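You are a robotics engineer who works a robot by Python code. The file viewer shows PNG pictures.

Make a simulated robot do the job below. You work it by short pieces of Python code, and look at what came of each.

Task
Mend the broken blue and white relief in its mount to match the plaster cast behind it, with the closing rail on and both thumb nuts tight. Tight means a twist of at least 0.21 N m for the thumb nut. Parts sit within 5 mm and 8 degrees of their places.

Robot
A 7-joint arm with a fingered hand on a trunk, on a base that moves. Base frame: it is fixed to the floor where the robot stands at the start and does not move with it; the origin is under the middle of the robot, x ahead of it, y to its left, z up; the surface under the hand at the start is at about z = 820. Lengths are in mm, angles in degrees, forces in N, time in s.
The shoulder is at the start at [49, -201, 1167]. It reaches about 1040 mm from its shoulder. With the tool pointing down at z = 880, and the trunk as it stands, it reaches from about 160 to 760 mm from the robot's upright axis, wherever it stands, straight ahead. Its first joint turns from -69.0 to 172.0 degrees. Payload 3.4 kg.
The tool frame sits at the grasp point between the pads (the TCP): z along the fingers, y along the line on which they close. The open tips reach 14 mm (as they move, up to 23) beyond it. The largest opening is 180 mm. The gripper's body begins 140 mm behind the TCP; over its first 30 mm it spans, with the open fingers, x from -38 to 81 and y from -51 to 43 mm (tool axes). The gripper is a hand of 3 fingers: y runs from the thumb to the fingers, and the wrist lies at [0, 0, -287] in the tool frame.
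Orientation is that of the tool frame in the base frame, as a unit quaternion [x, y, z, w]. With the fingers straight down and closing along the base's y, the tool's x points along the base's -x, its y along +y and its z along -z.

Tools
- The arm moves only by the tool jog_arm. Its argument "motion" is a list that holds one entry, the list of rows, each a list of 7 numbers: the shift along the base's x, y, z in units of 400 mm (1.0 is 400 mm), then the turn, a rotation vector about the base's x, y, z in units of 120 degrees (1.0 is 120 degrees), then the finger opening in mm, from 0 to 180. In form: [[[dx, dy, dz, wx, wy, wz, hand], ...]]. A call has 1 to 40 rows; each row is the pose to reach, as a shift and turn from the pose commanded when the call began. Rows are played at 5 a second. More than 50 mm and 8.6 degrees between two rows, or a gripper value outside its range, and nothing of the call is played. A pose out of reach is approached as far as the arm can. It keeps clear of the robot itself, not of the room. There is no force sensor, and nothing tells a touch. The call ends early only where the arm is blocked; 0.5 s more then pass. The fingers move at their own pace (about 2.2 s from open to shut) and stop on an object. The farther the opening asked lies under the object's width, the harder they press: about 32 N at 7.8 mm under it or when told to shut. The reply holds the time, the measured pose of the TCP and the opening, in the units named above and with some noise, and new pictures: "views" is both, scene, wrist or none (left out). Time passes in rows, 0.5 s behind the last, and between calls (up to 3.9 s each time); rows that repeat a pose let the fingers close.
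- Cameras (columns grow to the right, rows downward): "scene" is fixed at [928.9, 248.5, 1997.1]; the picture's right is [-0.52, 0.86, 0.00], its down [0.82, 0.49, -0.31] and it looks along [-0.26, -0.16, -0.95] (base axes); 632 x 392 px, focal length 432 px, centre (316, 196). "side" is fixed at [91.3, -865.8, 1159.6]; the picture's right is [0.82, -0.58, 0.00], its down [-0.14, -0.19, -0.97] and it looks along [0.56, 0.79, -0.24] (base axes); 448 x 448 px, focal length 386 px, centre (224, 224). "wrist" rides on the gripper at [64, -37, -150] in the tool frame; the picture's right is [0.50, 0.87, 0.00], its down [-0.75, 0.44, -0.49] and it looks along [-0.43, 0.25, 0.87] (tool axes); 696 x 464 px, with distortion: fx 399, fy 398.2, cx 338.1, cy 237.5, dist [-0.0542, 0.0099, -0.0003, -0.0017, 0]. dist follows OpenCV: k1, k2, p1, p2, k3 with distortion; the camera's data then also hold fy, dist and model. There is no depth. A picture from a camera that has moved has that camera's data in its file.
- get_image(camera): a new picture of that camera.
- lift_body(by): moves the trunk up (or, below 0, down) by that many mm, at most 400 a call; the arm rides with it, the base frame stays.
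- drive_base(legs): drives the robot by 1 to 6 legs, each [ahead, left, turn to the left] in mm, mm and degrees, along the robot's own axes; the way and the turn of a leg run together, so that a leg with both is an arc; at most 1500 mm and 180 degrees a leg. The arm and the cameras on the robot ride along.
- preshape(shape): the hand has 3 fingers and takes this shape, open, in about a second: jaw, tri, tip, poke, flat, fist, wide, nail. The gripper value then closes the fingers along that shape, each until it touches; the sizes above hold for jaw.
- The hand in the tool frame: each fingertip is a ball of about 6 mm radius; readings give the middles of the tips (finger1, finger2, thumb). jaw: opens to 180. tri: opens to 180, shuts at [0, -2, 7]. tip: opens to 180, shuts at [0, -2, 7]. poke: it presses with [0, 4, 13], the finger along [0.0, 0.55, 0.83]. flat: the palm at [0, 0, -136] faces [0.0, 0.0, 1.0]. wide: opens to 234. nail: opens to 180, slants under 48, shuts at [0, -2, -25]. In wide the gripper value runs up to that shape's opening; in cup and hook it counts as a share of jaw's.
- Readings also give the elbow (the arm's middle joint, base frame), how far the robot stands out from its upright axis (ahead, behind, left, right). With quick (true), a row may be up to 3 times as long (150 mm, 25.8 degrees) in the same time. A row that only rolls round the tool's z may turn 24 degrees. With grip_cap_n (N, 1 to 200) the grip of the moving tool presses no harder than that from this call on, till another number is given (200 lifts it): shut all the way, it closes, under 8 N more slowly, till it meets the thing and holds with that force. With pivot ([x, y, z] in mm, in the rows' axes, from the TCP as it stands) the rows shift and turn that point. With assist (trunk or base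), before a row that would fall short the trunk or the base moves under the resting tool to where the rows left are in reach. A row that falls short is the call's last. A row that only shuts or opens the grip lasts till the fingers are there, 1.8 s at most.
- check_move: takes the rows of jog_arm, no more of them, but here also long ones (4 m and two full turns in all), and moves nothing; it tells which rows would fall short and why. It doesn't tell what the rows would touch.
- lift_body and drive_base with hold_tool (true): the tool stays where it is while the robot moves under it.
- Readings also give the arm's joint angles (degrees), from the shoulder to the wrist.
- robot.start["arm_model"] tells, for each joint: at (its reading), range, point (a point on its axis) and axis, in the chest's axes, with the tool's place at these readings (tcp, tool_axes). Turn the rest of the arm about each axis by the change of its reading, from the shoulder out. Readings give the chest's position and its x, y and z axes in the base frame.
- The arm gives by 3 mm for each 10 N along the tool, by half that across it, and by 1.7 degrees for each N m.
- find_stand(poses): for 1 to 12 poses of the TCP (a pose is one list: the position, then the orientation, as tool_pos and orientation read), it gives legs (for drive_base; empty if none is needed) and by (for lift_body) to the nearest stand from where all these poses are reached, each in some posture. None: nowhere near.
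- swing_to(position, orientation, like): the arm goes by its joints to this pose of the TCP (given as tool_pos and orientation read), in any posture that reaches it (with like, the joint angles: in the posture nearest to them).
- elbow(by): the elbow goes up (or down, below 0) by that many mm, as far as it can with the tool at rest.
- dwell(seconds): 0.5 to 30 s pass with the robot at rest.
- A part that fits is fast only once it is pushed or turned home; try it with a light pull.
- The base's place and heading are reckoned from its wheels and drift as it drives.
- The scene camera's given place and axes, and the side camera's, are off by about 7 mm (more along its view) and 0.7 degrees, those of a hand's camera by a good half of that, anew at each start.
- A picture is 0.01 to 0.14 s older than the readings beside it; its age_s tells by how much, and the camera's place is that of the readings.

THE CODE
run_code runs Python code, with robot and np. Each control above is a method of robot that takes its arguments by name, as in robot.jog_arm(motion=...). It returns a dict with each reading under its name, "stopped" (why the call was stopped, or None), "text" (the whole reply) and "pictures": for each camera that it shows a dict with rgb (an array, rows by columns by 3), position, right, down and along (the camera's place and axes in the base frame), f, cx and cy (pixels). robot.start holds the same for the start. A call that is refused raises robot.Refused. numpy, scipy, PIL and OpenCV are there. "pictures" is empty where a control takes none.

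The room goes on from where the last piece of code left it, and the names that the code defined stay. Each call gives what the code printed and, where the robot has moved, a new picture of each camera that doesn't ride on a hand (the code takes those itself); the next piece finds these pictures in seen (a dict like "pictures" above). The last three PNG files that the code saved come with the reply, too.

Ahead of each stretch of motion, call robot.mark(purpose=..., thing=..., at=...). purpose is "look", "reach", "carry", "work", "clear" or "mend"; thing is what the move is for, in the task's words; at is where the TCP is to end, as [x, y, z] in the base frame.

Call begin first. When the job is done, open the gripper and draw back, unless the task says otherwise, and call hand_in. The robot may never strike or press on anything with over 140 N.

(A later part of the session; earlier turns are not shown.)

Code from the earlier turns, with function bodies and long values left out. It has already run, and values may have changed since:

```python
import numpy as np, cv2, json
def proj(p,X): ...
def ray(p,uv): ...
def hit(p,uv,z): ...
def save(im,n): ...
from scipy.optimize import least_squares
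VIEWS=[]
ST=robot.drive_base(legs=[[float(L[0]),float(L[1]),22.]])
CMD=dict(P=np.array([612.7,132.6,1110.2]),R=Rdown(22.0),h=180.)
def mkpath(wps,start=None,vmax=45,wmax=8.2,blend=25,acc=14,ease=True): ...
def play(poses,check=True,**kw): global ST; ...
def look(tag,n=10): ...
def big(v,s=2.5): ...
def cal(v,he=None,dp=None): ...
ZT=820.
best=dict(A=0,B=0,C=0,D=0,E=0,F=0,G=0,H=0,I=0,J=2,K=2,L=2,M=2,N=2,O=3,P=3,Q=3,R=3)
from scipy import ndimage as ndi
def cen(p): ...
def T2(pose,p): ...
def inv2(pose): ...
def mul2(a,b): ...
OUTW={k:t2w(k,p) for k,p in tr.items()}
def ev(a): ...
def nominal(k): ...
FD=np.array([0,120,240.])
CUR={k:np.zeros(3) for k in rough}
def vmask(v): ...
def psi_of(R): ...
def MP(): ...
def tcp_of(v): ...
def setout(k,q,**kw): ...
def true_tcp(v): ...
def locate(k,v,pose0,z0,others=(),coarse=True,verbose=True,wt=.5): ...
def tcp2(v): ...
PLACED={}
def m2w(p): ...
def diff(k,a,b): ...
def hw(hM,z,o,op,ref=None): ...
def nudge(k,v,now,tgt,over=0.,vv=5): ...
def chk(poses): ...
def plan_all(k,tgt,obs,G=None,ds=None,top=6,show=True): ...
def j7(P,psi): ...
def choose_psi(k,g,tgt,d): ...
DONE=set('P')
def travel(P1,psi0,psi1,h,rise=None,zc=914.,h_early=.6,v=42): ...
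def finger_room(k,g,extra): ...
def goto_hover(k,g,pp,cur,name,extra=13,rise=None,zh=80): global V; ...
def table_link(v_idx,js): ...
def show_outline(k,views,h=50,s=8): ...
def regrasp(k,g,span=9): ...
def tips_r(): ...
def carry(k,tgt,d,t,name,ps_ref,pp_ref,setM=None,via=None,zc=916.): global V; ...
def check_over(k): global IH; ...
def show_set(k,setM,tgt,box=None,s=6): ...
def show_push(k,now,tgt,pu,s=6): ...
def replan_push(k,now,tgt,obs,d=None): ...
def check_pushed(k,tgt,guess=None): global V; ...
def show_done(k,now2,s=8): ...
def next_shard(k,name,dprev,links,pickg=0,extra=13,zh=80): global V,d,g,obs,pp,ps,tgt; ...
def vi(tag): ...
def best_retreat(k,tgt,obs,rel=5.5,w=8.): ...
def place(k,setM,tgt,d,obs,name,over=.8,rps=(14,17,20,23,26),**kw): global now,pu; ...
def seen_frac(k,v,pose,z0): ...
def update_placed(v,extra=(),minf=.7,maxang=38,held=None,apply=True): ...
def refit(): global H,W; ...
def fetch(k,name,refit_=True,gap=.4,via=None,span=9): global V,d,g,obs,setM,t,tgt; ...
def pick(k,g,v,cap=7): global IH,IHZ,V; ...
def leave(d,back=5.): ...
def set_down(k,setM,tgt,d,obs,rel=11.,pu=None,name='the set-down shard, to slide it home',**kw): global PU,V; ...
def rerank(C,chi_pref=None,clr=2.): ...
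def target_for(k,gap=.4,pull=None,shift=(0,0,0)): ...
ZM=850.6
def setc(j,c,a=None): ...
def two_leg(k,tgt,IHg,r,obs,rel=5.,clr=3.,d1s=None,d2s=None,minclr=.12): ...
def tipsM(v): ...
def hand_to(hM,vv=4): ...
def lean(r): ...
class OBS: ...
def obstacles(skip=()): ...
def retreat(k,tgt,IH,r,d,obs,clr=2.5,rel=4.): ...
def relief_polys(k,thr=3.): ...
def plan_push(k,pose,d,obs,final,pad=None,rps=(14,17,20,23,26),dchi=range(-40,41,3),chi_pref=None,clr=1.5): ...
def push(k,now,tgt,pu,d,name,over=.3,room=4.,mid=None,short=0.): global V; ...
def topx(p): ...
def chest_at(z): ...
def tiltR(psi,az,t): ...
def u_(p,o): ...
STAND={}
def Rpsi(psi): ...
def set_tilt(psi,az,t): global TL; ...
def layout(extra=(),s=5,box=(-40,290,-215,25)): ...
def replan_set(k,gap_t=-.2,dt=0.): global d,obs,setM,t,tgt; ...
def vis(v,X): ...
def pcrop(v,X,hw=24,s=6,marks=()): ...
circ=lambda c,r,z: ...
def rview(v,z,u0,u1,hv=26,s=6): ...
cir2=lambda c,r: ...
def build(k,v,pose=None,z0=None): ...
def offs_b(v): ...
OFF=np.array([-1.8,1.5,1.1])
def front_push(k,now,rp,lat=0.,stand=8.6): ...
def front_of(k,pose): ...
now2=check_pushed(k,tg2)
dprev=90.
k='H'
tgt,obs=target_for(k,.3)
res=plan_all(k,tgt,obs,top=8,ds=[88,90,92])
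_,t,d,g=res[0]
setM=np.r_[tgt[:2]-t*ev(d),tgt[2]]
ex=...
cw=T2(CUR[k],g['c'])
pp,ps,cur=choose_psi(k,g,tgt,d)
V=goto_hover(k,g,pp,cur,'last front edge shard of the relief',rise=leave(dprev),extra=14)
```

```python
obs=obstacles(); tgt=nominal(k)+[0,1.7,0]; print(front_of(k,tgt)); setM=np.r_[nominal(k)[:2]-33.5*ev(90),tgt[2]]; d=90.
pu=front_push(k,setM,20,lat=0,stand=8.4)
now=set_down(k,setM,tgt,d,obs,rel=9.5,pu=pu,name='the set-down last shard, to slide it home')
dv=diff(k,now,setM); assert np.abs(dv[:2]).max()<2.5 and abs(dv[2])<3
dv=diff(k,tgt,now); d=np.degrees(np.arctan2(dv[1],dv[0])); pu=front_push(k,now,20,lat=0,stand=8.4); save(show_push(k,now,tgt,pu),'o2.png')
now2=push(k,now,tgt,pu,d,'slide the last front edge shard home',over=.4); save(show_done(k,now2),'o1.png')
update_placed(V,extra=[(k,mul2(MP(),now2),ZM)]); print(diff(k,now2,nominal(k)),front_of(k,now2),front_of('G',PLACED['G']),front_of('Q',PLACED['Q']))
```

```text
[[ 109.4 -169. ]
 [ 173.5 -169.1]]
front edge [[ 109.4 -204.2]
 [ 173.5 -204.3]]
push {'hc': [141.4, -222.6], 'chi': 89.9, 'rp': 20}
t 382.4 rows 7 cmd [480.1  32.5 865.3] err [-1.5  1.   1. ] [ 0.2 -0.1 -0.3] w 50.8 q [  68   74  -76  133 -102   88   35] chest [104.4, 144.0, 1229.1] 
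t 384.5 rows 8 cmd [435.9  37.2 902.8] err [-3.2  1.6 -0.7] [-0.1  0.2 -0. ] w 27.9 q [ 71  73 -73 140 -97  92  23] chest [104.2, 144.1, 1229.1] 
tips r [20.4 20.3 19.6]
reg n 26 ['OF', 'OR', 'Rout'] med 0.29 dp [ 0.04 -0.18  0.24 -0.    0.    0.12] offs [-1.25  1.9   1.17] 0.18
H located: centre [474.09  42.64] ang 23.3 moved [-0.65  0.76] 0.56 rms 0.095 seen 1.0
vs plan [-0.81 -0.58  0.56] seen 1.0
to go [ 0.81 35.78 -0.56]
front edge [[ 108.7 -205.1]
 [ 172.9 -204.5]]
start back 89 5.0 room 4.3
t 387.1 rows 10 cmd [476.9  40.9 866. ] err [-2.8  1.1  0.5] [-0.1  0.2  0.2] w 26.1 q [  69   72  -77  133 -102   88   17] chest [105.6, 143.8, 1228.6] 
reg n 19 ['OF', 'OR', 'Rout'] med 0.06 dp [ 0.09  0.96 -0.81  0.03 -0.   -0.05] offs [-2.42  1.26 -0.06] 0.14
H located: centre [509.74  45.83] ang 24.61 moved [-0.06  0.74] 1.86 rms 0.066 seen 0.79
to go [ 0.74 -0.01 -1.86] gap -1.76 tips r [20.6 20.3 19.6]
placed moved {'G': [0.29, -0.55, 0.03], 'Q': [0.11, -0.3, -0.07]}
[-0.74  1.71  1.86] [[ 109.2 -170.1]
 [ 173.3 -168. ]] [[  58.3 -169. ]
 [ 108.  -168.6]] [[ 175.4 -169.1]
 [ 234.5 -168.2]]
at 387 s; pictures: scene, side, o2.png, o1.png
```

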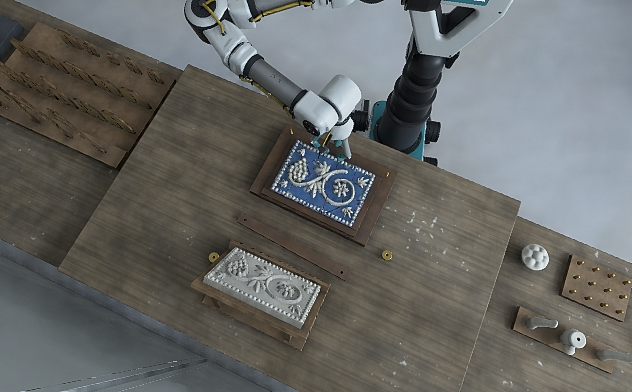

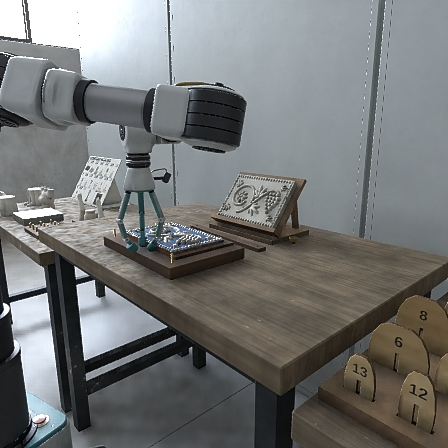

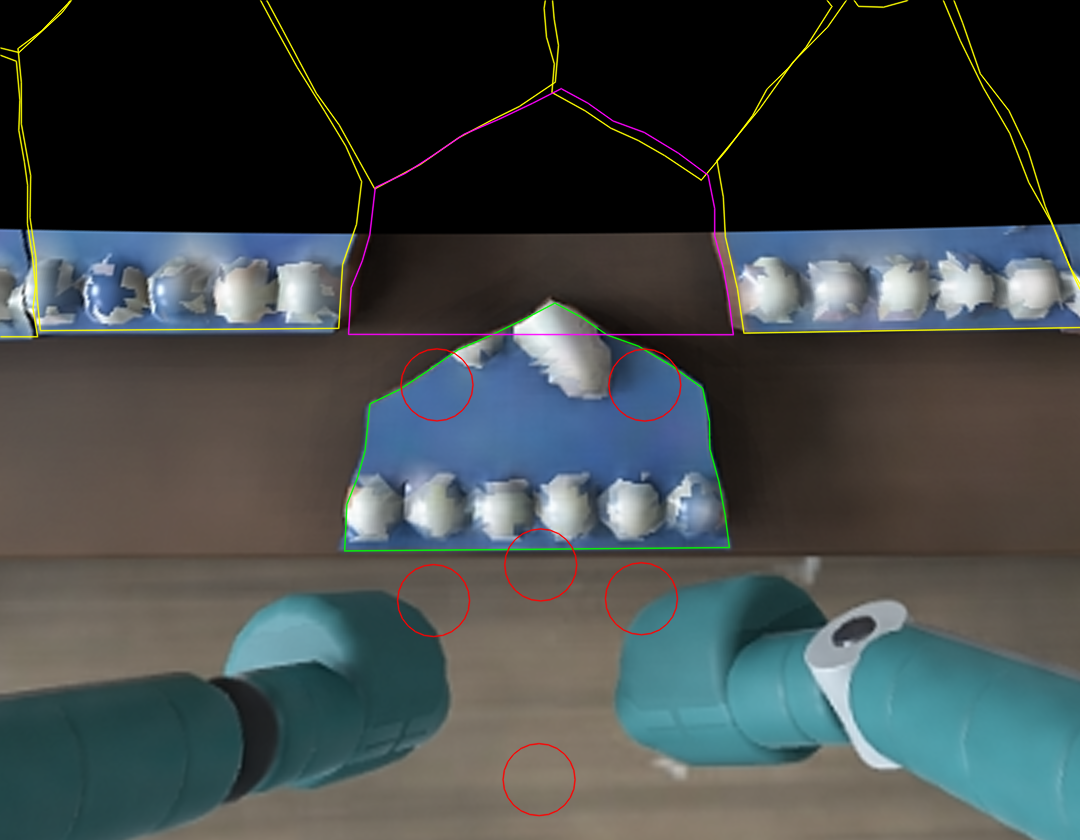

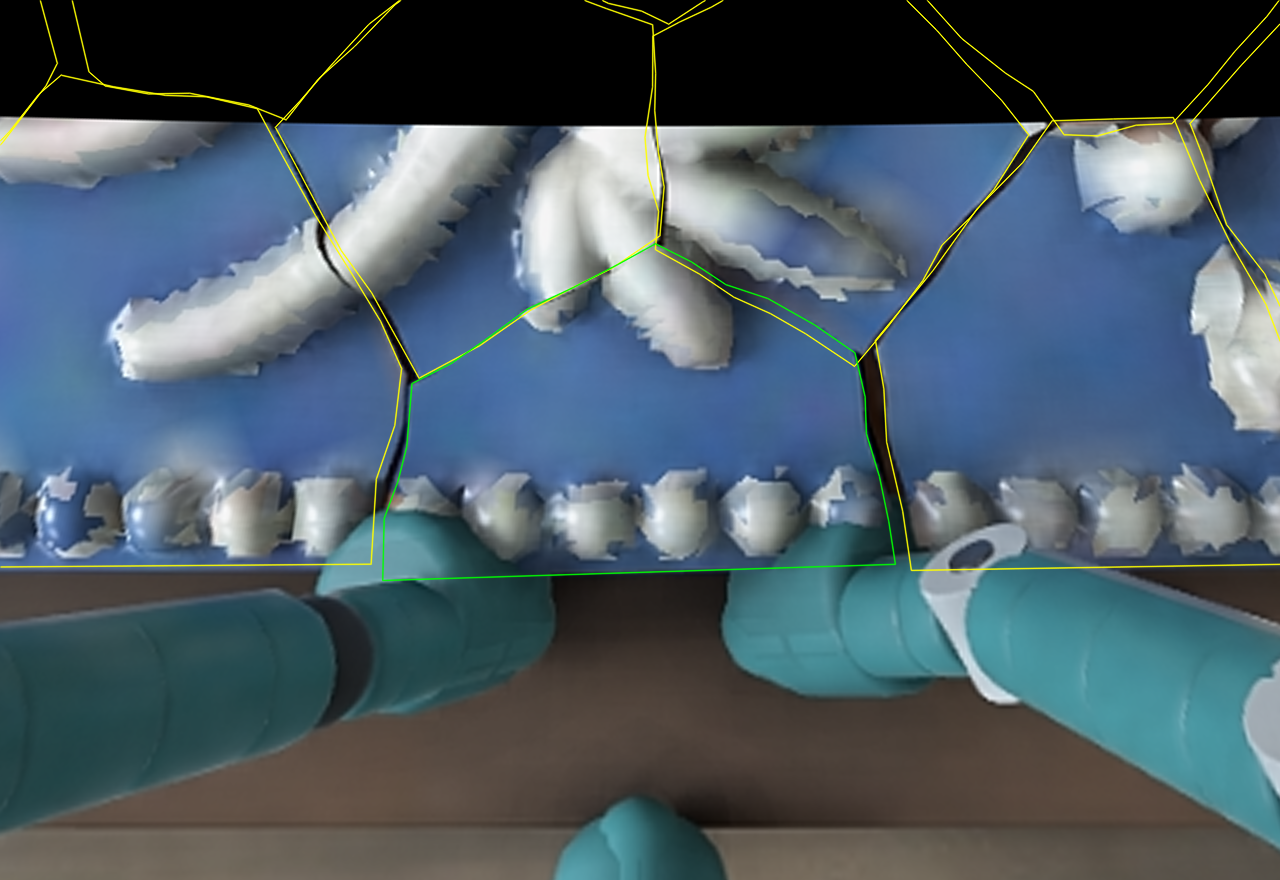

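```python
PLACED[k]=now2; DONE.add(k); dprev=90.
print({j:diff(j,PLACED[j],nominal(j)).round(1).tolist() for j in PLACED})
def in_tool(v,uv,az_t):
    c=cal(v,dp=np.zeros(6)); P_,R_=tcp_of(v); o=R_.inv().apply(c['position']-P_); dd=R_.inv().apply(ray(c,np.array(uv,float)))
    n=np.r_[ev(az_t+90),0]; s=-(o@n)/(dd@n); X=o+s*dd; return np.array([X[:2]@ev(az_t),-X[2]]).round(1)
v=VIEWS[vi('H_hover')]; print(v['st']['fingertips'])
for nm,uv in(('pad',(430,300)),('dist',(358,335)),('knuckle',(45,385)),('prox',(75,900))): print('f1',nm,in_tool(v,np.array(uv)/2,30))
for nm,uv in(('pad',(890,290)),('dist',(1000,310)),('knuckle',(1222,410)),('prox',(1235,900))): print('th',nm,in_tool(v,np.array(uv)/2,270))
v=VIEWS[vi('H_grip')]; print(v['st']['fingertips'])
for nm,uv in(('pad',(380,255)),('dist',(330,277)),('knuckle',(82,305)),('prox',(70,680))): print('f1',nm,in_tool(v,np.array(uv)/1.5,30))
for nm,uv in(('pad',(610,245)),('dist',(688,262)),('knuckle',(855,320)),('prox',(868,680))): print('th',nm,in_tool(v,np.array(uv)/1.5,270))
def zoom(v,x0,y0,x1,y1,s):
    im=cv2.resize(v['rgb'][y0:y1,x0:x1].astype(np.float32),None,fx=s,fy=s,interpolation=cv2.INTER_CUBIC).clip(0,255); return (255*(im/255)**.65).astype(np.uint8)
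save(zoom(VIEWS[vi('H_hover')],50,270,310,464,5),'o1.png')
for i,v in enumerate(VIEWS):
    if 'st' in v:
        a=[nm for nm in('lipR','lipL','nutR','topR','baseBR') if vis(v,STAND[nm]) is not None]
        if a: print(i,v['tag'],a,np.round(cal(v)['position']))
```

```text
{'P': [-1.0, -0.4, 0.2], 'L': [0.5, -0.2, 0.8], 'J': [0.4, 0.7, 0.5], 'E': [-0.7, 0.4, 0.8], 'D': [1.7, 1.2, -0.7], 'N': [0.2, 0.9, 1.6], 'F': [-0.7, 0.7, -1.0], 'C': [-1.2, 1.4, 2.4], 'R': [1.8, 1.2, 1.4], 'I': [0.4, 1.3, 1.9], 'K': [-0.3, 0.5, 3.1], 'O': [-1.5, -0.2, 0.1], 'B': [-0.1, 1.0, 1.5], 'M': [-0.9, 1.4, 0.3], 'A': [1.5, 1.2, -0.4], 'G': [-1.0, 2.1, 0.6], 'Q': [0.7, 2.3, 0.7], 'H': [-0.7, 1.7, 1.9]}
[[36.3, 20.9, 6.9], [-35.9, 21.3, 6.7], [0.0, -42.4, 6.5]]
f1 pad [-197.7 -395.1]
f1 dist [-291.2 -454.1]
f1 knuckle [ 875.4 1004.9]
f1 prox [-115.8   71. ]
th pad [-164.3 -365. ]
th dist [-440.9 -753.5]
th knuckle [-3288.8 -3544.2]
th prox [-112.    71.8]
[[22.1, 11.6, 7.3], [-21.9, 12.9, 7.0], [0.3, -25.7, 5.9]]
f1 pad [ -73.5 -144.4]
f1 dist [-111.8 -161.6]
f1 knuckle [-232336.1 -251272.5]
f1 prox [-107.7   74.5]
th pad [ -63.2 -145.7]
th dist [-140.1 -223.7]
th knuckle [-493.  -496.9]
th prox [-86.4  80.2]
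0 start ['lipR', 'lipL', 'nutR', 'baseBR'] [ 419. -240. 1259.]
1 afterdrive ['lipR', 'lipL'] [ 567.   81. 1259.]
49 R_hover ['lipL'] [ 977.  328. 1045.]
93 Q_hover ['lipL'] [ 806.  471. 1049.]
99 H_hover ['lipR', 'nutR'] [ 936. -321. 1049.]
at 387 s; pictures: o1.png
```

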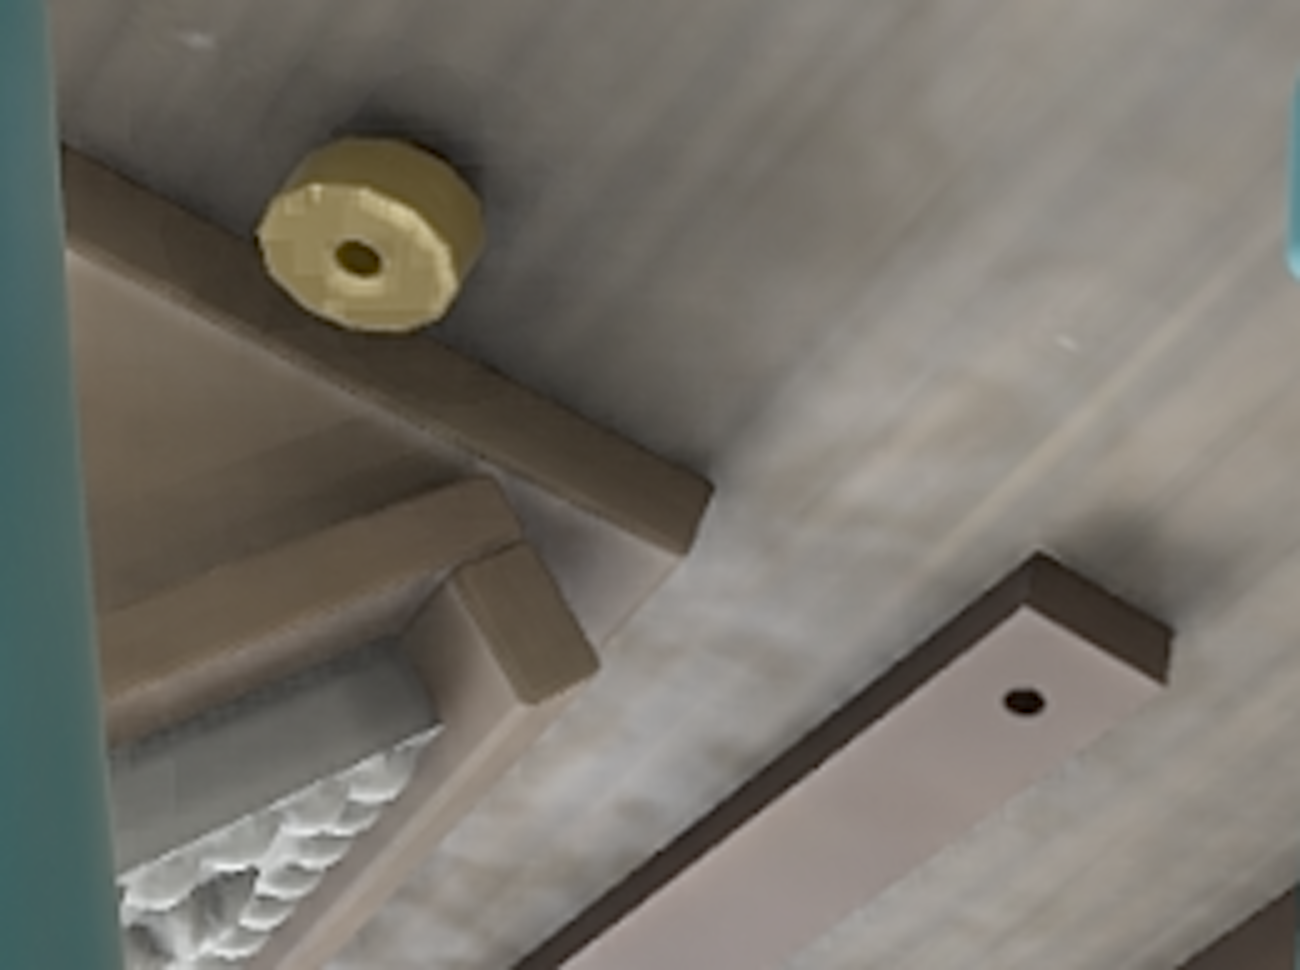

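```python
v=VIEWS[vi('H_hover')]
for nm,uv in(('pad',(430,300)),('dist',(358,335)),('knuckle',(45,385)),('prox',(75,900))): print('th',nm,in_tool(v,np.array(uv)/2,270))
for nm,uv in(('pad',(890,290)),('dist',(1000,310)),('knuckle',(1222,410)),('prox',(1235,900))): print('f1',nm,in_tool(v,np.array(uv)/2,30))
v=VIEWS[vi('H_grip')]
for nm,uv in(('pad',(380,255)),('dist',(330,277)),('knuckle',(82,305)),('prox',(70,680))): print('th',nm,in_tool(v,np.array(uv)/1.5,270))
for nm,uv in(('pad',(610,245)),('dist',(688,262)),('knuckle',(855,320)),('prox',(868,680))): print('f1',nm,in_tool(v,np.array(uv)/1.5,30))
c=cal(VIEWS[vi('H_hover')]); U=lambda p:np.array([50+p[0]/5-.5,270+p[1]/5-.5])
b0=hit(c,U((712,485)),ZT); b1=hit(c,U((62,145)),ZT); su=(b1-b0)[:2]; su/=np.linalg.norm(su); sn=np.array([-su[1],su[0]]); print(b0.round(1),b1.round(1),np.degrees(np.arctan2(su[1],su[0])))
def onside(p,off=0):
    dd=ray(c,U(p)); n=np.r_[sn,0]; s=((b0-c['position'])@n+off)/(dd@n); X=c['position']+s*dd; return X.round(1),((X-b0)[:2]@su).round(1),(X[2]-ZT).round(1)
for nm,p in(('base top',(688,555)),('base top2',(66,250)),('lip a',(598,665)),('lip b',(530,703)),('lip c',(455,575)),('lip d',(527,545)),('board e',(495,478)),('board under',(100,612)),('board top',(105,712))): print(nm,*onside(p))
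print('cast',*onside((440,725),17),*onside((120,880),17))
print('nut',hit(c,U((359,258)),840).round(1),'hole',hit(c,U((1023,702)),833.4).round(1))
c0_=cal(VIEWS[0]); print(proj(c0_,hit(c,U((359,258)),840)))
save(zoom(VIEWS[0],*(proj(c0_,hit(c,U((359,258)),840))+[-50,-40]).astype(int),*(proj(c0_,hit(c,U((359,258)),840))+[50,40]).astype(int),10),'o1.png'); print((proj(c0_,hit(c,U((359,258)),840))+[-50,-40]).astype(int))
save(zoom(VIEWS[vi('I_hover')],60,394,190,464,10),'o2.png')
```

```text
th pad [50.7  3.3]
th dist [55.5 29. ]
th knuckle [75.4 71.7]
th prox [ 42.7 118.8]
f1 pad [50.7 -3.7]
f1 dist [62.3 26.1]
f1 knuckle [70.5 72.4]
f1 prox [ 44.5 119.2]
th pad [34.9  3.5]
th dist [42.1 27. ]
th knuckle [69.2 70.6]
th prox [ 41.5 118.8]
f1 pad [34.4 -5.3]
f1 dist [48.2 25.5]
f1 knuckle [63.2 69. ]
f1 prox [ 40.  118.1]
[837.4 -57.7 821.5] [946.7 -45.3 821.5] 6.44419167525872
base top [836.8 -57.7 835.6] -0.6 14.0
base top2 [936.6 -46.5 837.2] 99.8 15.7
lip a [843.1 -57.  859.5] 5.7 37.9
lip b [849.9 -56.3 869.3] 12.6 47.8
lip c [867.3 -54.3 856.3] 30.1 34.8
lip d [859.9 -55.1 846.6] 22.7 25.1
board e [868.6 -54.1 838.7] 31.4 17.2
board under [904.7 -50.1 883.1] 67.8 61.6
board top [897.5 -50.9 894.4] 60.5 72.9
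cast [855.1 -38.6 867.2] 19.7 45.6 [882.5 -35.5 903.4] 47.3 81.9
nut [906.6 -80.1 840. ] hole [775.3 -66.  833.4]
[272.24972655 385.42129934]
[222 345]
at 387 s; pictures: o1.png, o2.png
```

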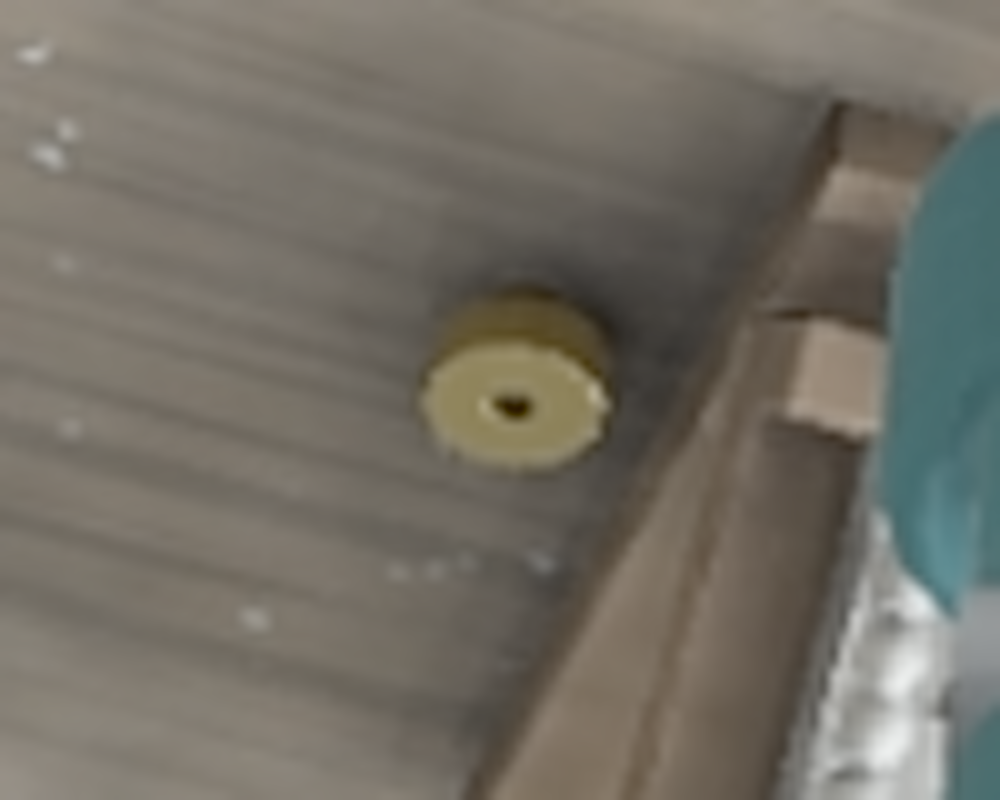

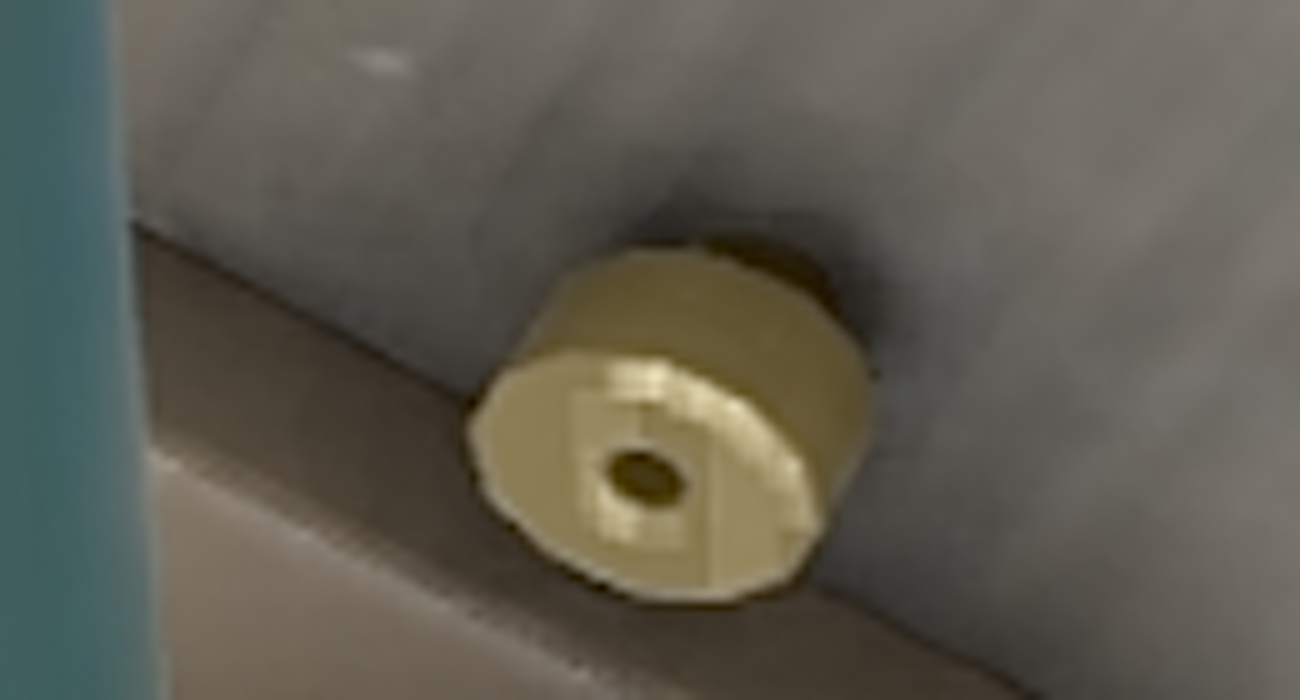

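```python
from scipy.spatial import ConvexHull
def yellow(im):
    im=im.astype(np.float32)+8; return np.clip((np.log(im[...,1]/im[...,2])-.2)/.22,0,1)
def stud_sil(c,xy,h,r,G_,ch=.8):
    X=np.r_[circ(xy,r,ZM),circ(xy,r,ZM+h-ch),circ(xy,r-ch,ZM+h)]; u=proj(c,X); E=ConvexHull(u).equations
    return np.clip(.5-(G_@E[:,:2].T+E[:,2]).max(-1)/1.6,0,1)
STUD={}
for nm,a in(('L',-26.8),('R',277.6)):
    X=np.r_[m2w(np.array([a,-187.])),ZM+24]; D_=[]
    for i,v in enumerate(VIEWS):
        if 'st' not in v or not any(s in v.get('tag','') for s in('_over','_set','_push')) or v['tag'] in('L_set','N_set'): continue
        if vis(v,X) is None or vis(v,X-[0,0,24]) is None: continue
        c=cal(v); u=proj(c,X-[0,0,12]).round().astype(int); xs=np.arange(max(0,u[0]-36),min(696,u[0]+36)); ys=np.arange(max(0,u[1]-36),min(464,u[1]+36)); G_=np.stack(np.meshgrid(xs,ys),-1).astype(float)
        Y=yellow(v['rgb'][np.ix_(ys,xs)]); ok=(vmask(v)[np.ix_(ys,xs)]==0)&ndi.binary_dilation(stud_sil(c,X[:2],24.5,3,G_)>.5,iterations=5); D_.append((c,G_[ok],Y[ok],v['tag']))
    f=lambda x,DD:np.concatenate([stud_sil(c,m2w(x[:2]),x[2],x[3],G_)-Y for c,G_,Y,_ in DD])
    s=least_squares(f,[a,-187,24.5,3],args=(D_,),diff_step=1e-3,loss='soft_l1',f_scale=.3); STUD[nm]=s.x; print(nm,s.x.round(2),len(D_))
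    for dd in D_:
        s1=least_squares(lambda y:f(np.r_[s.x[:2]+y-10,s.x[2:]],[dd]),[10.,10.],diff_step=.01,loss='soft_l1',f_scale=.3); print('   ',dd[3],(s1.x-10).round(1),end='')
    print()
```

```text
L [ -25.43 -186.26   24.88    2.51] 17
    P_over [ 0.3 -0.7]    J_over [-0.5 -0.5]    J_set [-0.6 -0.5]    E_set [-0.4 -0.4]    E_push [-0.2 -0.7]    D_over [-0.2  0. ]    D_set [-0.9 -0.9]    F_over [-0.7 -0.1]    F_set [0.  0.5]    C_over [-0.7 -0.9]    C_push [-0.4 -1. ]    R_over [-0.9 -1.1]    B_over [-0.4 -0.2]    B_set [-0.3  0.2]    M_over [-0.7  0.6]    M_set [ 0.2 -0.2]    G_set [-0.7  0.2]
R [ 277.62 -186.5    23.96    3.25] 16
    L_over [ 0.1 -0.6]    I_over [ 0.2 -0.4]    I_set [-0.  -0.3]    I_push [ 0.4 -0.7]    I_push [ 0.2 -0.8]    K_over [-0.2 -0.5]    K_set [-0.4  0. ]    K_push [-0.4 -0.9]    O_over [-0.1 -0.2]    B_over [ 0.3 -0.1]    A_over [-0.   0.3]    A_set [0.1 0.3]    G_over [0.6 0.2]    Q_set [-0.1  0.3]    H_over [0.  0.1]    H_set [0.2 0.4]
at 387 s; pictures: none, as the robot has not moved
```

```python
STUD={'L':np.array([-25.9,-186.6]),'R':np.array([277.7,-186.6])}; SH_=24.3
hL=np.array([761.2,237.0]); hR=np.array([774.9,-66.5]); RAIL=np.r_[(hL+hR)/2,np.degrees(np.arctan2(*(hR-hL)[::-1]))]; print(RAIL)
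psi_r=RAIL[2]+30+360; print(psi_r,Rpsi(psi_r).apply([0,-1,0]).round(2))
cw=T2(RAIL,np.array([0,8.2])); cur=psi_of(CMD['R'])%360
robot.mark(purpose='reach',thing='closing rail',at=[*cw,ZT+16.5])
play(mkpath(travel(np.r_[cw,ZT+84]-OFF,cur,psi_r,62,rise=leave(90.),zc=916)))
V=look('rail_hover'); table_link(len(VIEWS)-1,(0,1,vi('H_hover'),vi('D_hover'),vi('E_hover')))
def rail_lines(pose,zt):
    f=lambda p,z:np.c_[T2(pose,np.array(p,float)),np.full(len(p),z)]
    us=np.linspace(-171.3,171.3,60)
    return [f(np.c_[us,us*0+15],zt),f(np.c_[us,us*0-15],zt),f([[171.3,-15],[171.3,15]],zt),f(np.array([151.8,0])+3.8*ev(np.arange(0,361,15.)),zt),f(np.array([-151.8,0])+3.8*ev(np.arange(0,361,15.)),zt)]
def overlay(v,lines,s=2,col=(255,255,0),im=None,gam=.7):
    c=cal(v); im=(255*(big(v,s).clip(0,255)/255.)**gam).astype(np.uint8).copy() if im is None else im
    for X in lines:
        dd=X-c['position']; ok=dd@c['along']>.6*np.linalg.norm(dd,axis=1)
        if ok.sum()>1: cv2.polylines(im,[(((proj(c,X[ok])+.5)*s-.5)*16).round().astype(np.int32)],False,col,1,cv2.LINE_AA,shift=4)
    return im
save(overlay(V,rail_lines(RAIL,833.4)),'o1.png')
```

```text
[768.05        85.25       -87.41542114]
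302.5845788624866 [-1.   -0.05  0.  ]
t 391.9 rows 21 cmd [778.   84.1 904.4] err [-1.5  2.2 -0. ] [ 0.1  0.2 -0.3] w 61.1 q [  81   50  -76   74  -99   93 -138] chest [107.0, 146.6, 1227.8] 
table matches 42 dp [ 1.03  1.18  0.33 -0.05 -0.17  0.04] offs [-0.57  2.63 -0.07]
at 392 s; pictures: scene, side, o1.png
```

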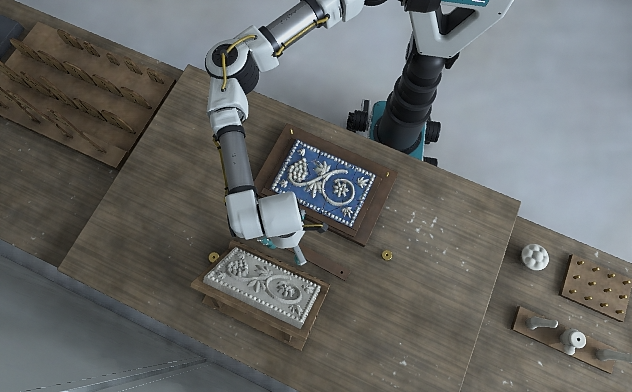

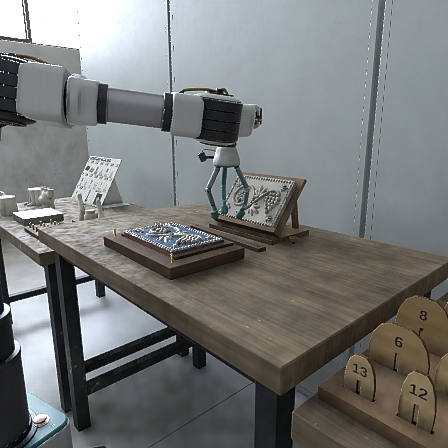

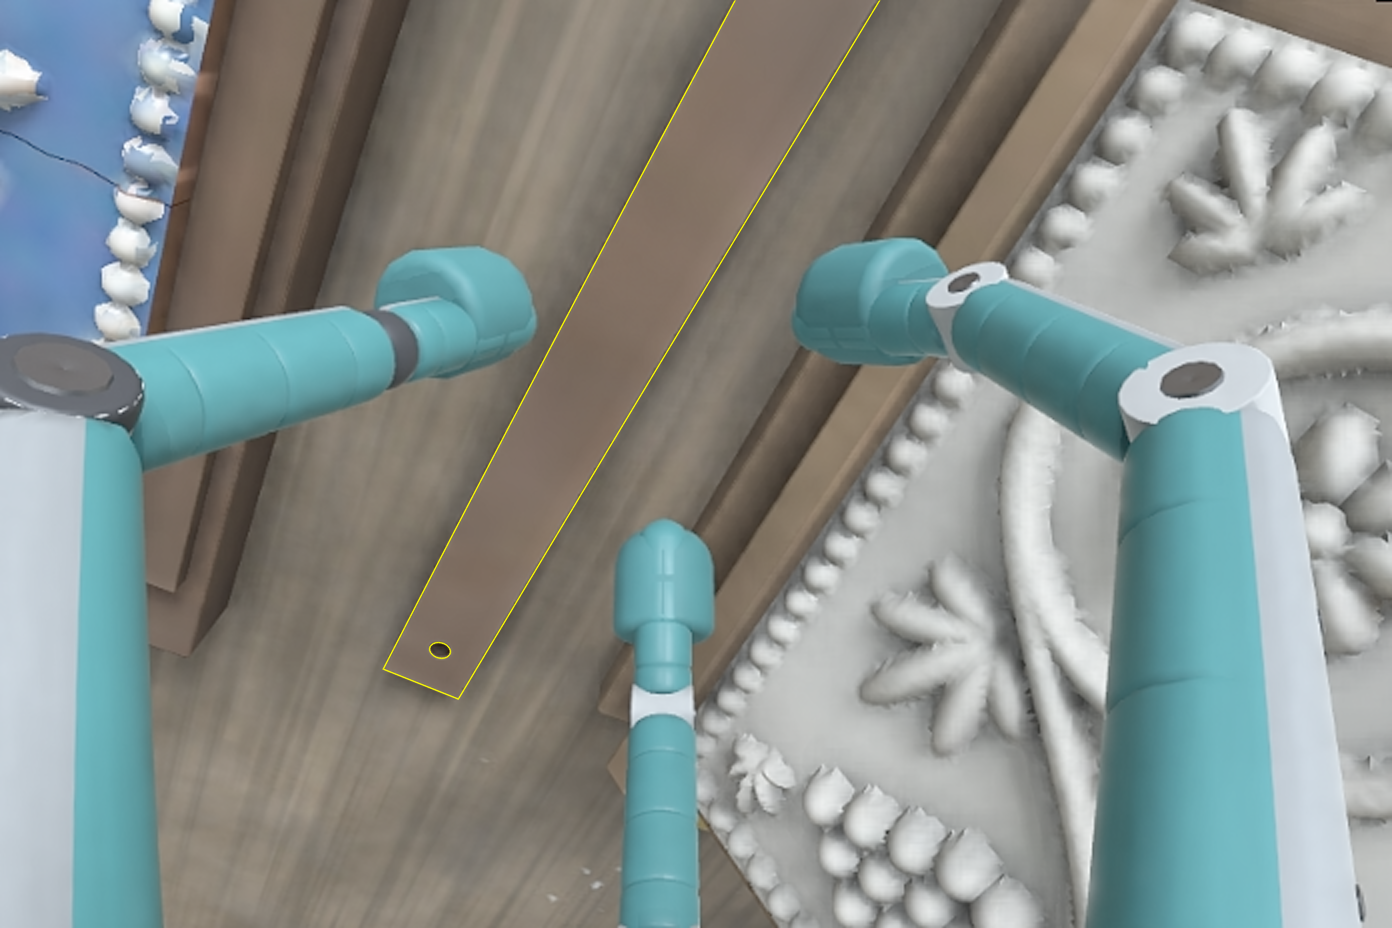

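```python
def stand_line(u,z): 
    s_=np.linspace(0,286,30)[:,None]; return np.c_[b0[:2]+u*su+s_*sn,np.full(30,ZT+z)]
im=overlay(V,[stand_line(0,14),stand_line(5.7,37.9),stand_line(12.6,47.8),stand_line(0,0)],col=(255,0,0))
FJ=lambda r:np.array([[r,-7],[r+17+(42-r)*.13,27],[73-(42-r)*.44,71],[22,140]])
pts=[np.array([np.r_[cw+a*ev(psi_r+f),ZT+16.5+b] for a,b in FJ(37)]) for f in(0,120,240)]
for p in pts: print([(round((q[:2]-b0[:2])@su),round(q[2]-ZT)) for q in p])
save(overlay(V,pts,col=(0,0,255),im=im),'o1.png')
```

```text
[(-28, 10), (-21, 44), (-14, 88), (-35, 156)]
[(-24, 10), (-14, 44), (-5, 88), (-32, 156)]
[(-82, 10), (-99, 44), (-115, 88), (-67, 156)]
at 392 s; pictures: o1.png
```

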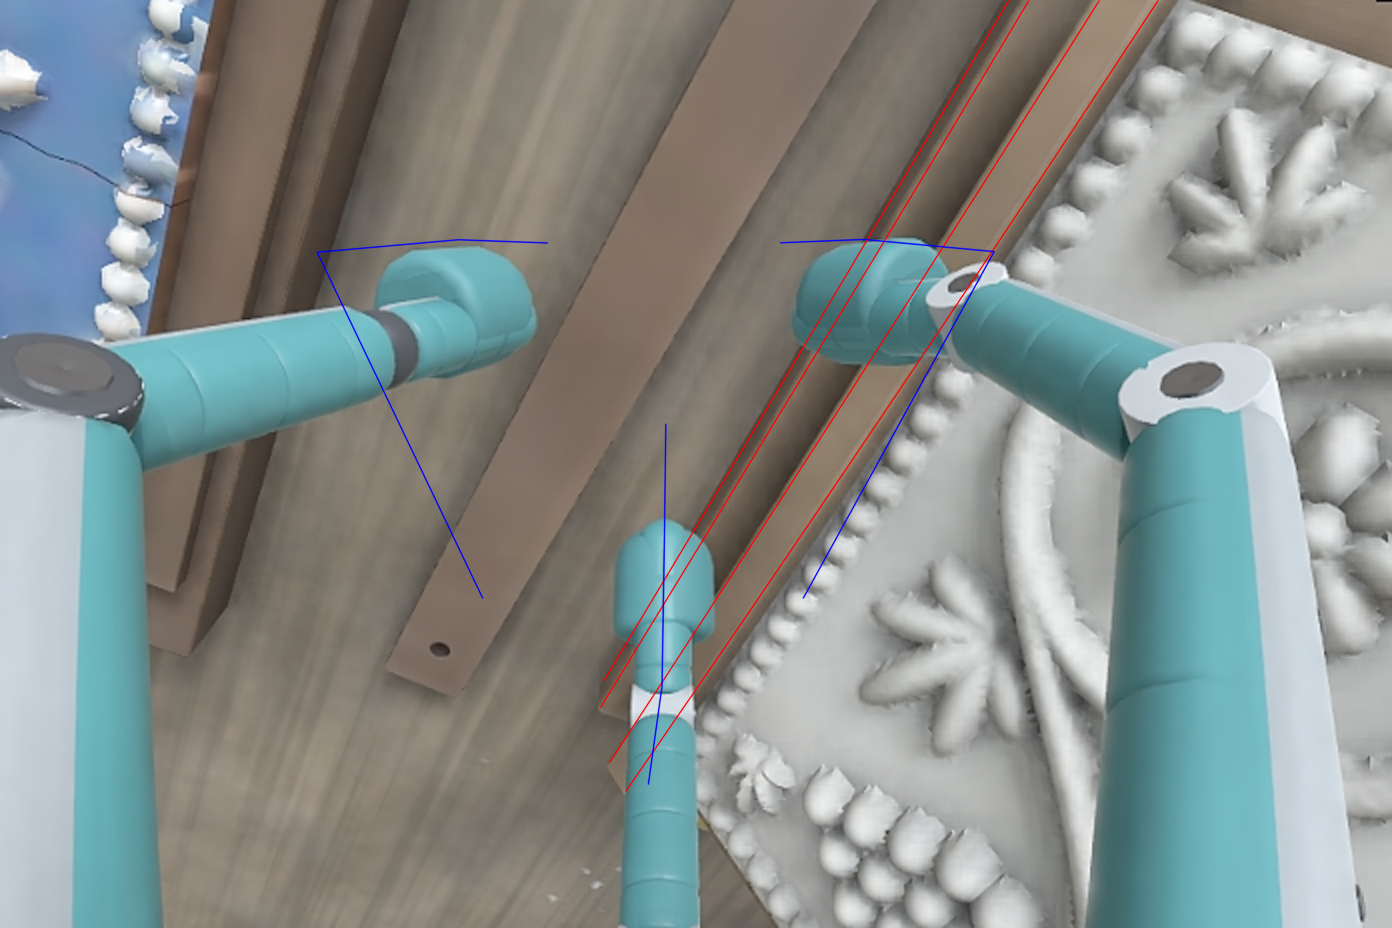

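```python
o,op=offs_b(V); Pg=np.r_[cw,ZT+16.2]-o; Rg=Rpsi(psi_r-op); h=CMD['h']
play(mkpath([dict(P=Pg+[0,0,30],R=Rg,v=16),dict(P=Pg,v=9)],blend=10)+[(Pg,Rg,h),(Pg-[1,0,0],Rg,32)],grip_cap_n=10)
print(ST['fingertips'],ST['tool_pos'])
V=look('rail_grip'); table_link(len(VIEWS)-1,(0,1,vi('rail_hover'),vi('H_hover')))
print(true_tcp(V)[0].round(1)); save(overlay(V,rail_lines(RAIL,833.4)),'o1.png'); save(big(V,2),'o2.png')
```

```text
t 395.3 rows 9 cmd [776.5  83.7 837.3] err [-1.3  0.4 -0.7] [ 0.2  0.3 -0.5] w 37.1 q [  76   50  -77   73 -100   87 -138] chest [107.1, 146.7, 1227.8] 
[[13.1, 11.2, 5.3], [-13.4, 10.7, 4.9], [0.0, -27.0, 6.3]] [775.2, 84.1, 836.6]
table matches 4 dp [0. 0. 0. 0. 0. 0.] offs [-2.34  2.24 -0.14]
[774.2  85.9 837.2]
at 395 s; pictures: scene, side, o1.png, o2.png
```

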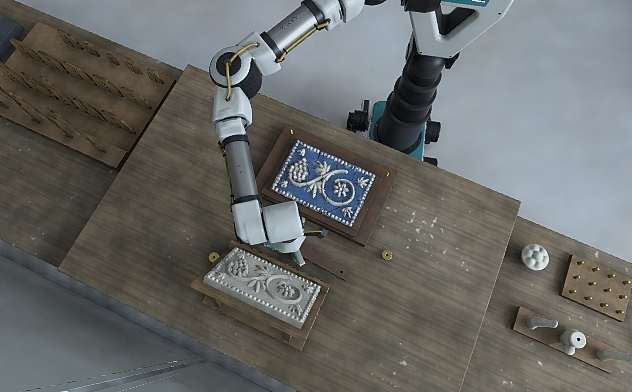

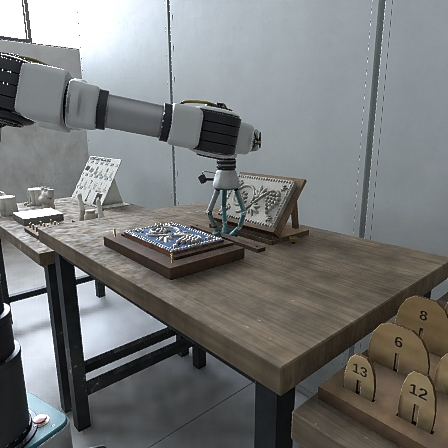

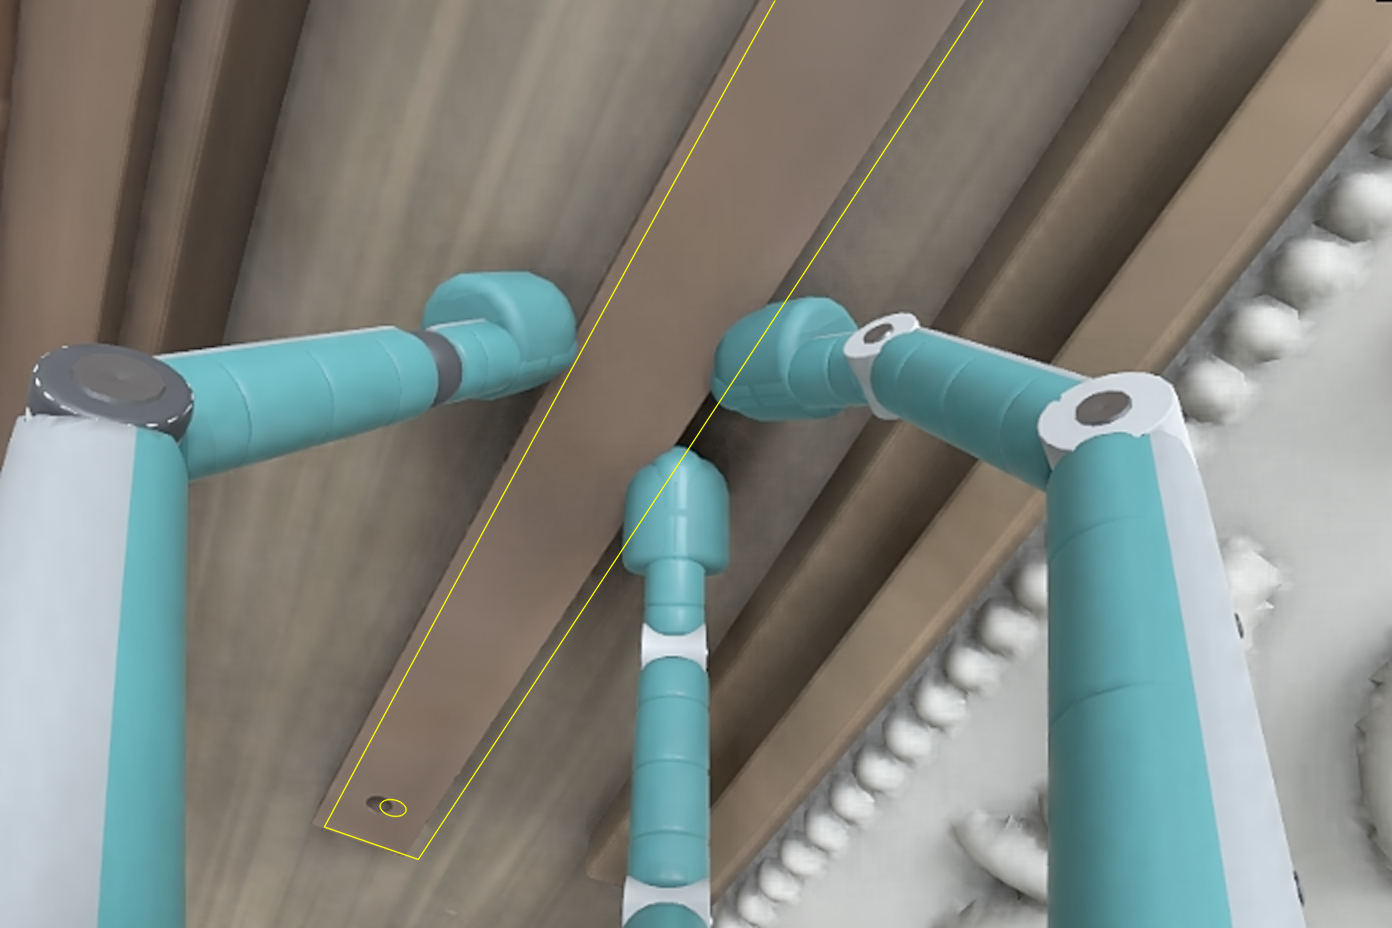

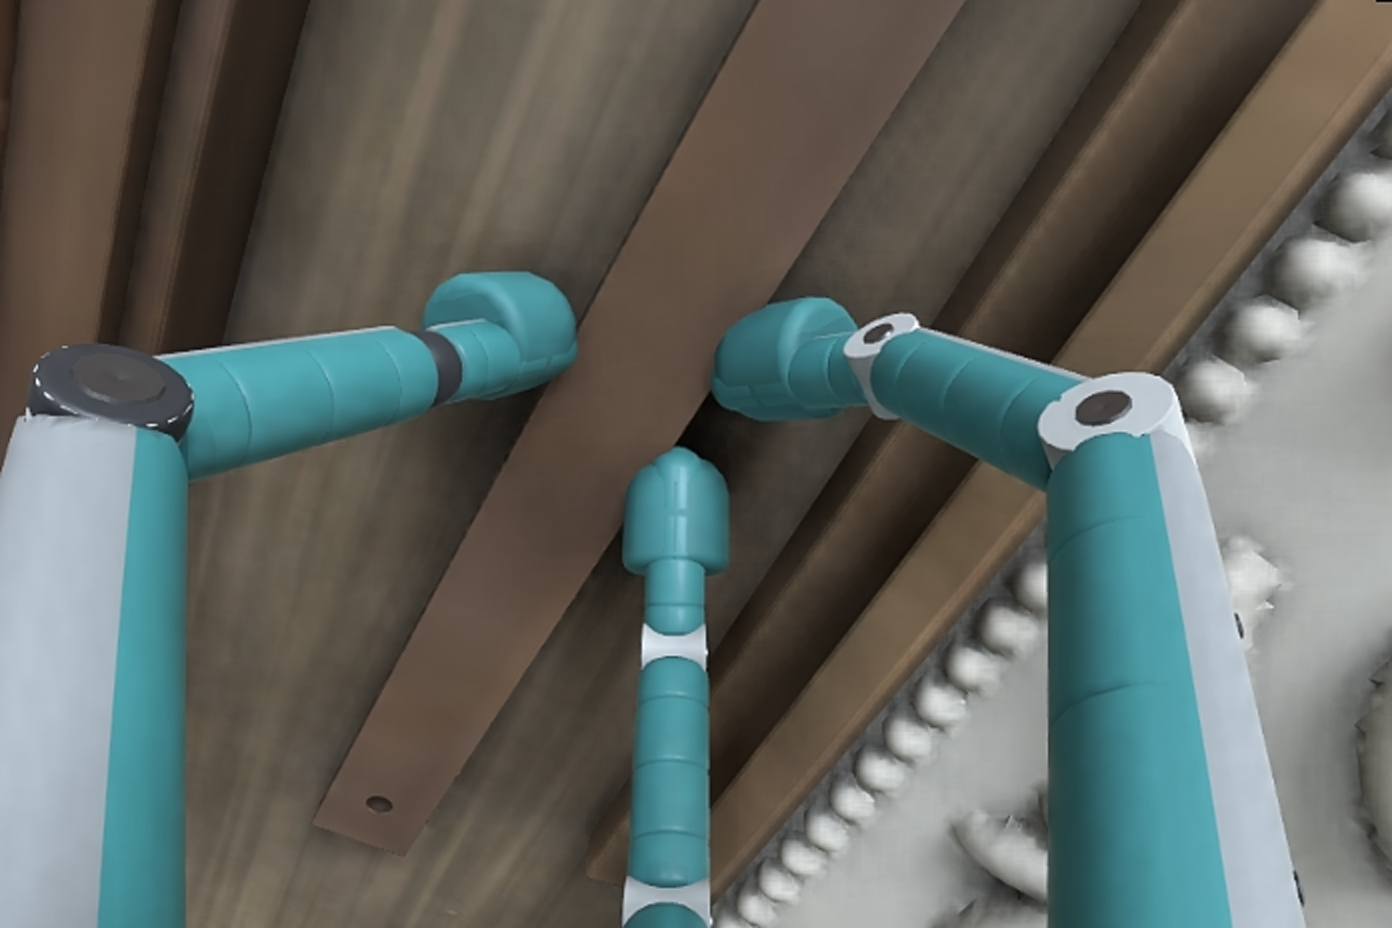

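```python
def rail3(pose,zt,p,tilt=(0,0)):
    p=np.atleast_2d(np.array(p,float)); return np.c_[T2(pose,p),zt+p[:,0]*np.radians(tilt[0])+p[:,1]*np.radians(tilt[1])]
def chroma(v): 
    g=v['rgb'].astype(np.float32)+5; return np.dstack([np.log(g[...,1]),4*np.log(g[...,0]/g[...,1]),2*np.log(g[...,2]/g[...,1])])
def rail_obs(v,pose,zt,sr=4,tilt=(0,0)):
    c=cal(v); g=chroma(v); mask=vmask(v); out=[]
    segs=[('far',(u,15),(u+10,15)) for u in range(-120,165,10)]+[('near',(u,-15),(u+10,-15)) for u in range(-120,165,10)]+[('end',(171.3,w),(171.3,w+12)) for w in(-12,0)]
    for nm,a,b in segs:
        p=np.linspace(a,b,14); X=rail3(pose,zt,p,tilt); dd=X-c['position']
        if (dd@c['along']<.6*np.linalg.norm(dd,axis=1)).any(): continue
        u=proj(c,X)
        if (u<6).any() or (u[:,0]>689).any() or (u[:,1]>457).any(): continue
        t_=u[-1]-u[0]; t_/=np.linalg.norm(t_); nn=np.array([-t_[1],t_[0]])
        if nn@(proj(c,rail3(pose,zt,p.mean(0)*[.99,.5],tilt))[0]-u.mean(0))>0: nn=-nn
        ss=np.arange(-sr-1,sr+1.01,.25); S=(u[:,None]+ss[None,:,None]*nn).astype(np.float32)
        if cv2.remap(mask,S[...,0],S[...,1],cv2.INTER_NEAREST).any(): continue
        pr=cv2.remap(g,S[...,0],S[...,1],cv2.INTER_CUBIC).mean(0); dv_=np.linalg.norm(pr-pr[:5].mean(0),axis=1); top=dv_.max()
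        if top<.12: continue
        gr=np.linalg.norm(pr[4:]-pr[:-4],axis=1); s2=ss[2:-2]; cand=[j for j in range(1,len(gr)-1) if gr[j]>=gr[j-1] and gr[j]>gr[j+1] and gr[j]>max(.06,.4*gr.max())]
        if not cand: continue
        j=cand[0]; off=s2[j]+.125*(gr[j-1]-gr[j+1])/(gr[j-1]-2*gr[j]+gr[j+1])
        out.append((nm,p.mean(0),proj(c,rail3(pose,zt,p.mean(0),tilt))[0]+off*nn,nn))
    return out
def hole_px(v,u0,r=9):
    g=v['rgb'].astype(np.float32).mean(2); x0,y0=np.round(u0).astype(int); s=8
    w=cv2.resize(g[y0-r:y0+r+1,x0-r-3:x0+r+4],None,fx=s,fy=s,interpolation=cv2.INTER_CUBIC); bg=np.median(w); m=w<bg*.9
    lab,n=ndi.label(m); m=lab==lab[np.unravel_index(w.argmin(),w.shape)]; cs,_=cv2.findContours(m.astype(np.uint8),cv2.RETR_EXTERNAL,cv2.CHAIN_APPROX_NONE); e=cv2.fitEllipse(cv2.convexHull(max(cs,key=len)))
    return (np.array(e[0])+.5)/s-.5+[x0-r-3,y0-r],np.array(e[1])/s
def fit_rail(v,pose,zt,hole=None,tilt=(0,0),srs=(9,4,2.5)):
    c=cal(v); pose=np.array(pose,float)
    for sr in srs:
        O=rail_obs(v,pose,zt,sr,tilt); Pp=np.array([o[1] for o in O]); U_=np.array([o[2] for o in O]); Nn=np.array([o[3] for o in O]); sg=np.sign(Pp[:,1])*np.array([o[0]!='end' for o in O]); en=np.array([o[0]=='end' for o in O])
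        def res(x):
            e=((proj(c,rail3(x[:3],zt,Pp+np.c_[en*x[4],sg*x[3]],tilt))-U_)*Nn).sum(1)/.4; e=np.sign(e)*np.sqrt(2*np.log1p(e*e/2))
            return np.r_[e,x[3]/1.,x[4]/1.,(proj(c,rail3(x[:3],zt,[151.8,0],tilt))[0]-hole)/.3 if hole is not None else []]
        s=least_squares(res,np.r_[pose,0,0]); pose=s.x[:3]
    print('rail',pose.round(2),'half width',(15+s.x[3]).round(2),'end',(171.3+s.x[4]).round(2),'n',{n:sum(o[0]==n for o in O) for n in('far','near','end')},'med',np.median(np.abs(s.fun)*.4).round(2),'hole res',(s.fun[-2:]*.3).round(2)); return pose
vh=VIEWS[vi('rail_hover')]; hp0,ax=hole_px(vh,(220,324.5)); print(hp0,ax); RH=fit_rail(vh,RAIL,833.4,hp0)
hp,ax=hole_px(V,(189.5,401.8)); print(hp,ax); RG=fit_rail(V,RAIL-[3,0,0],833.4,hp)
IR=mul2(inv2(tcp2(V)),RG); IRZ=true_tcp(V)[0][2]-833.4; print('in hand',IR,IRZ, 'tcp in rail frame',T2(inv2(RG),tcp2(V)[:2]))
save(overlay(V,rail_lines(RG,833.4)),'o1.png')
```

```text
[219.55284214 324.26414204] [ 7.87144804 11.01933479]
rail [767.79  85.63 -87.36] half width 14.74 end 171.69 n {'far': 25, 'near': 24, 'end': 2} med 0.05 hole res [0.06 0.07]
[189.26514435 401.66596413] [ 8.48234844 13.89251995]
rail [765.14  84.57 -87.8 ] half width 14.82 end 171.58 n {'far': 17, 'near': 20, 'end': 2} med 0.06 hole res [0.08 0.07]
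in hand [ -3.73300773  -8.38101109 -30.2184288 ] 3.799779058588797 tcp in rail frame [-0.99240498  9.12095532]
at 395 s; pictures: o1.png
```

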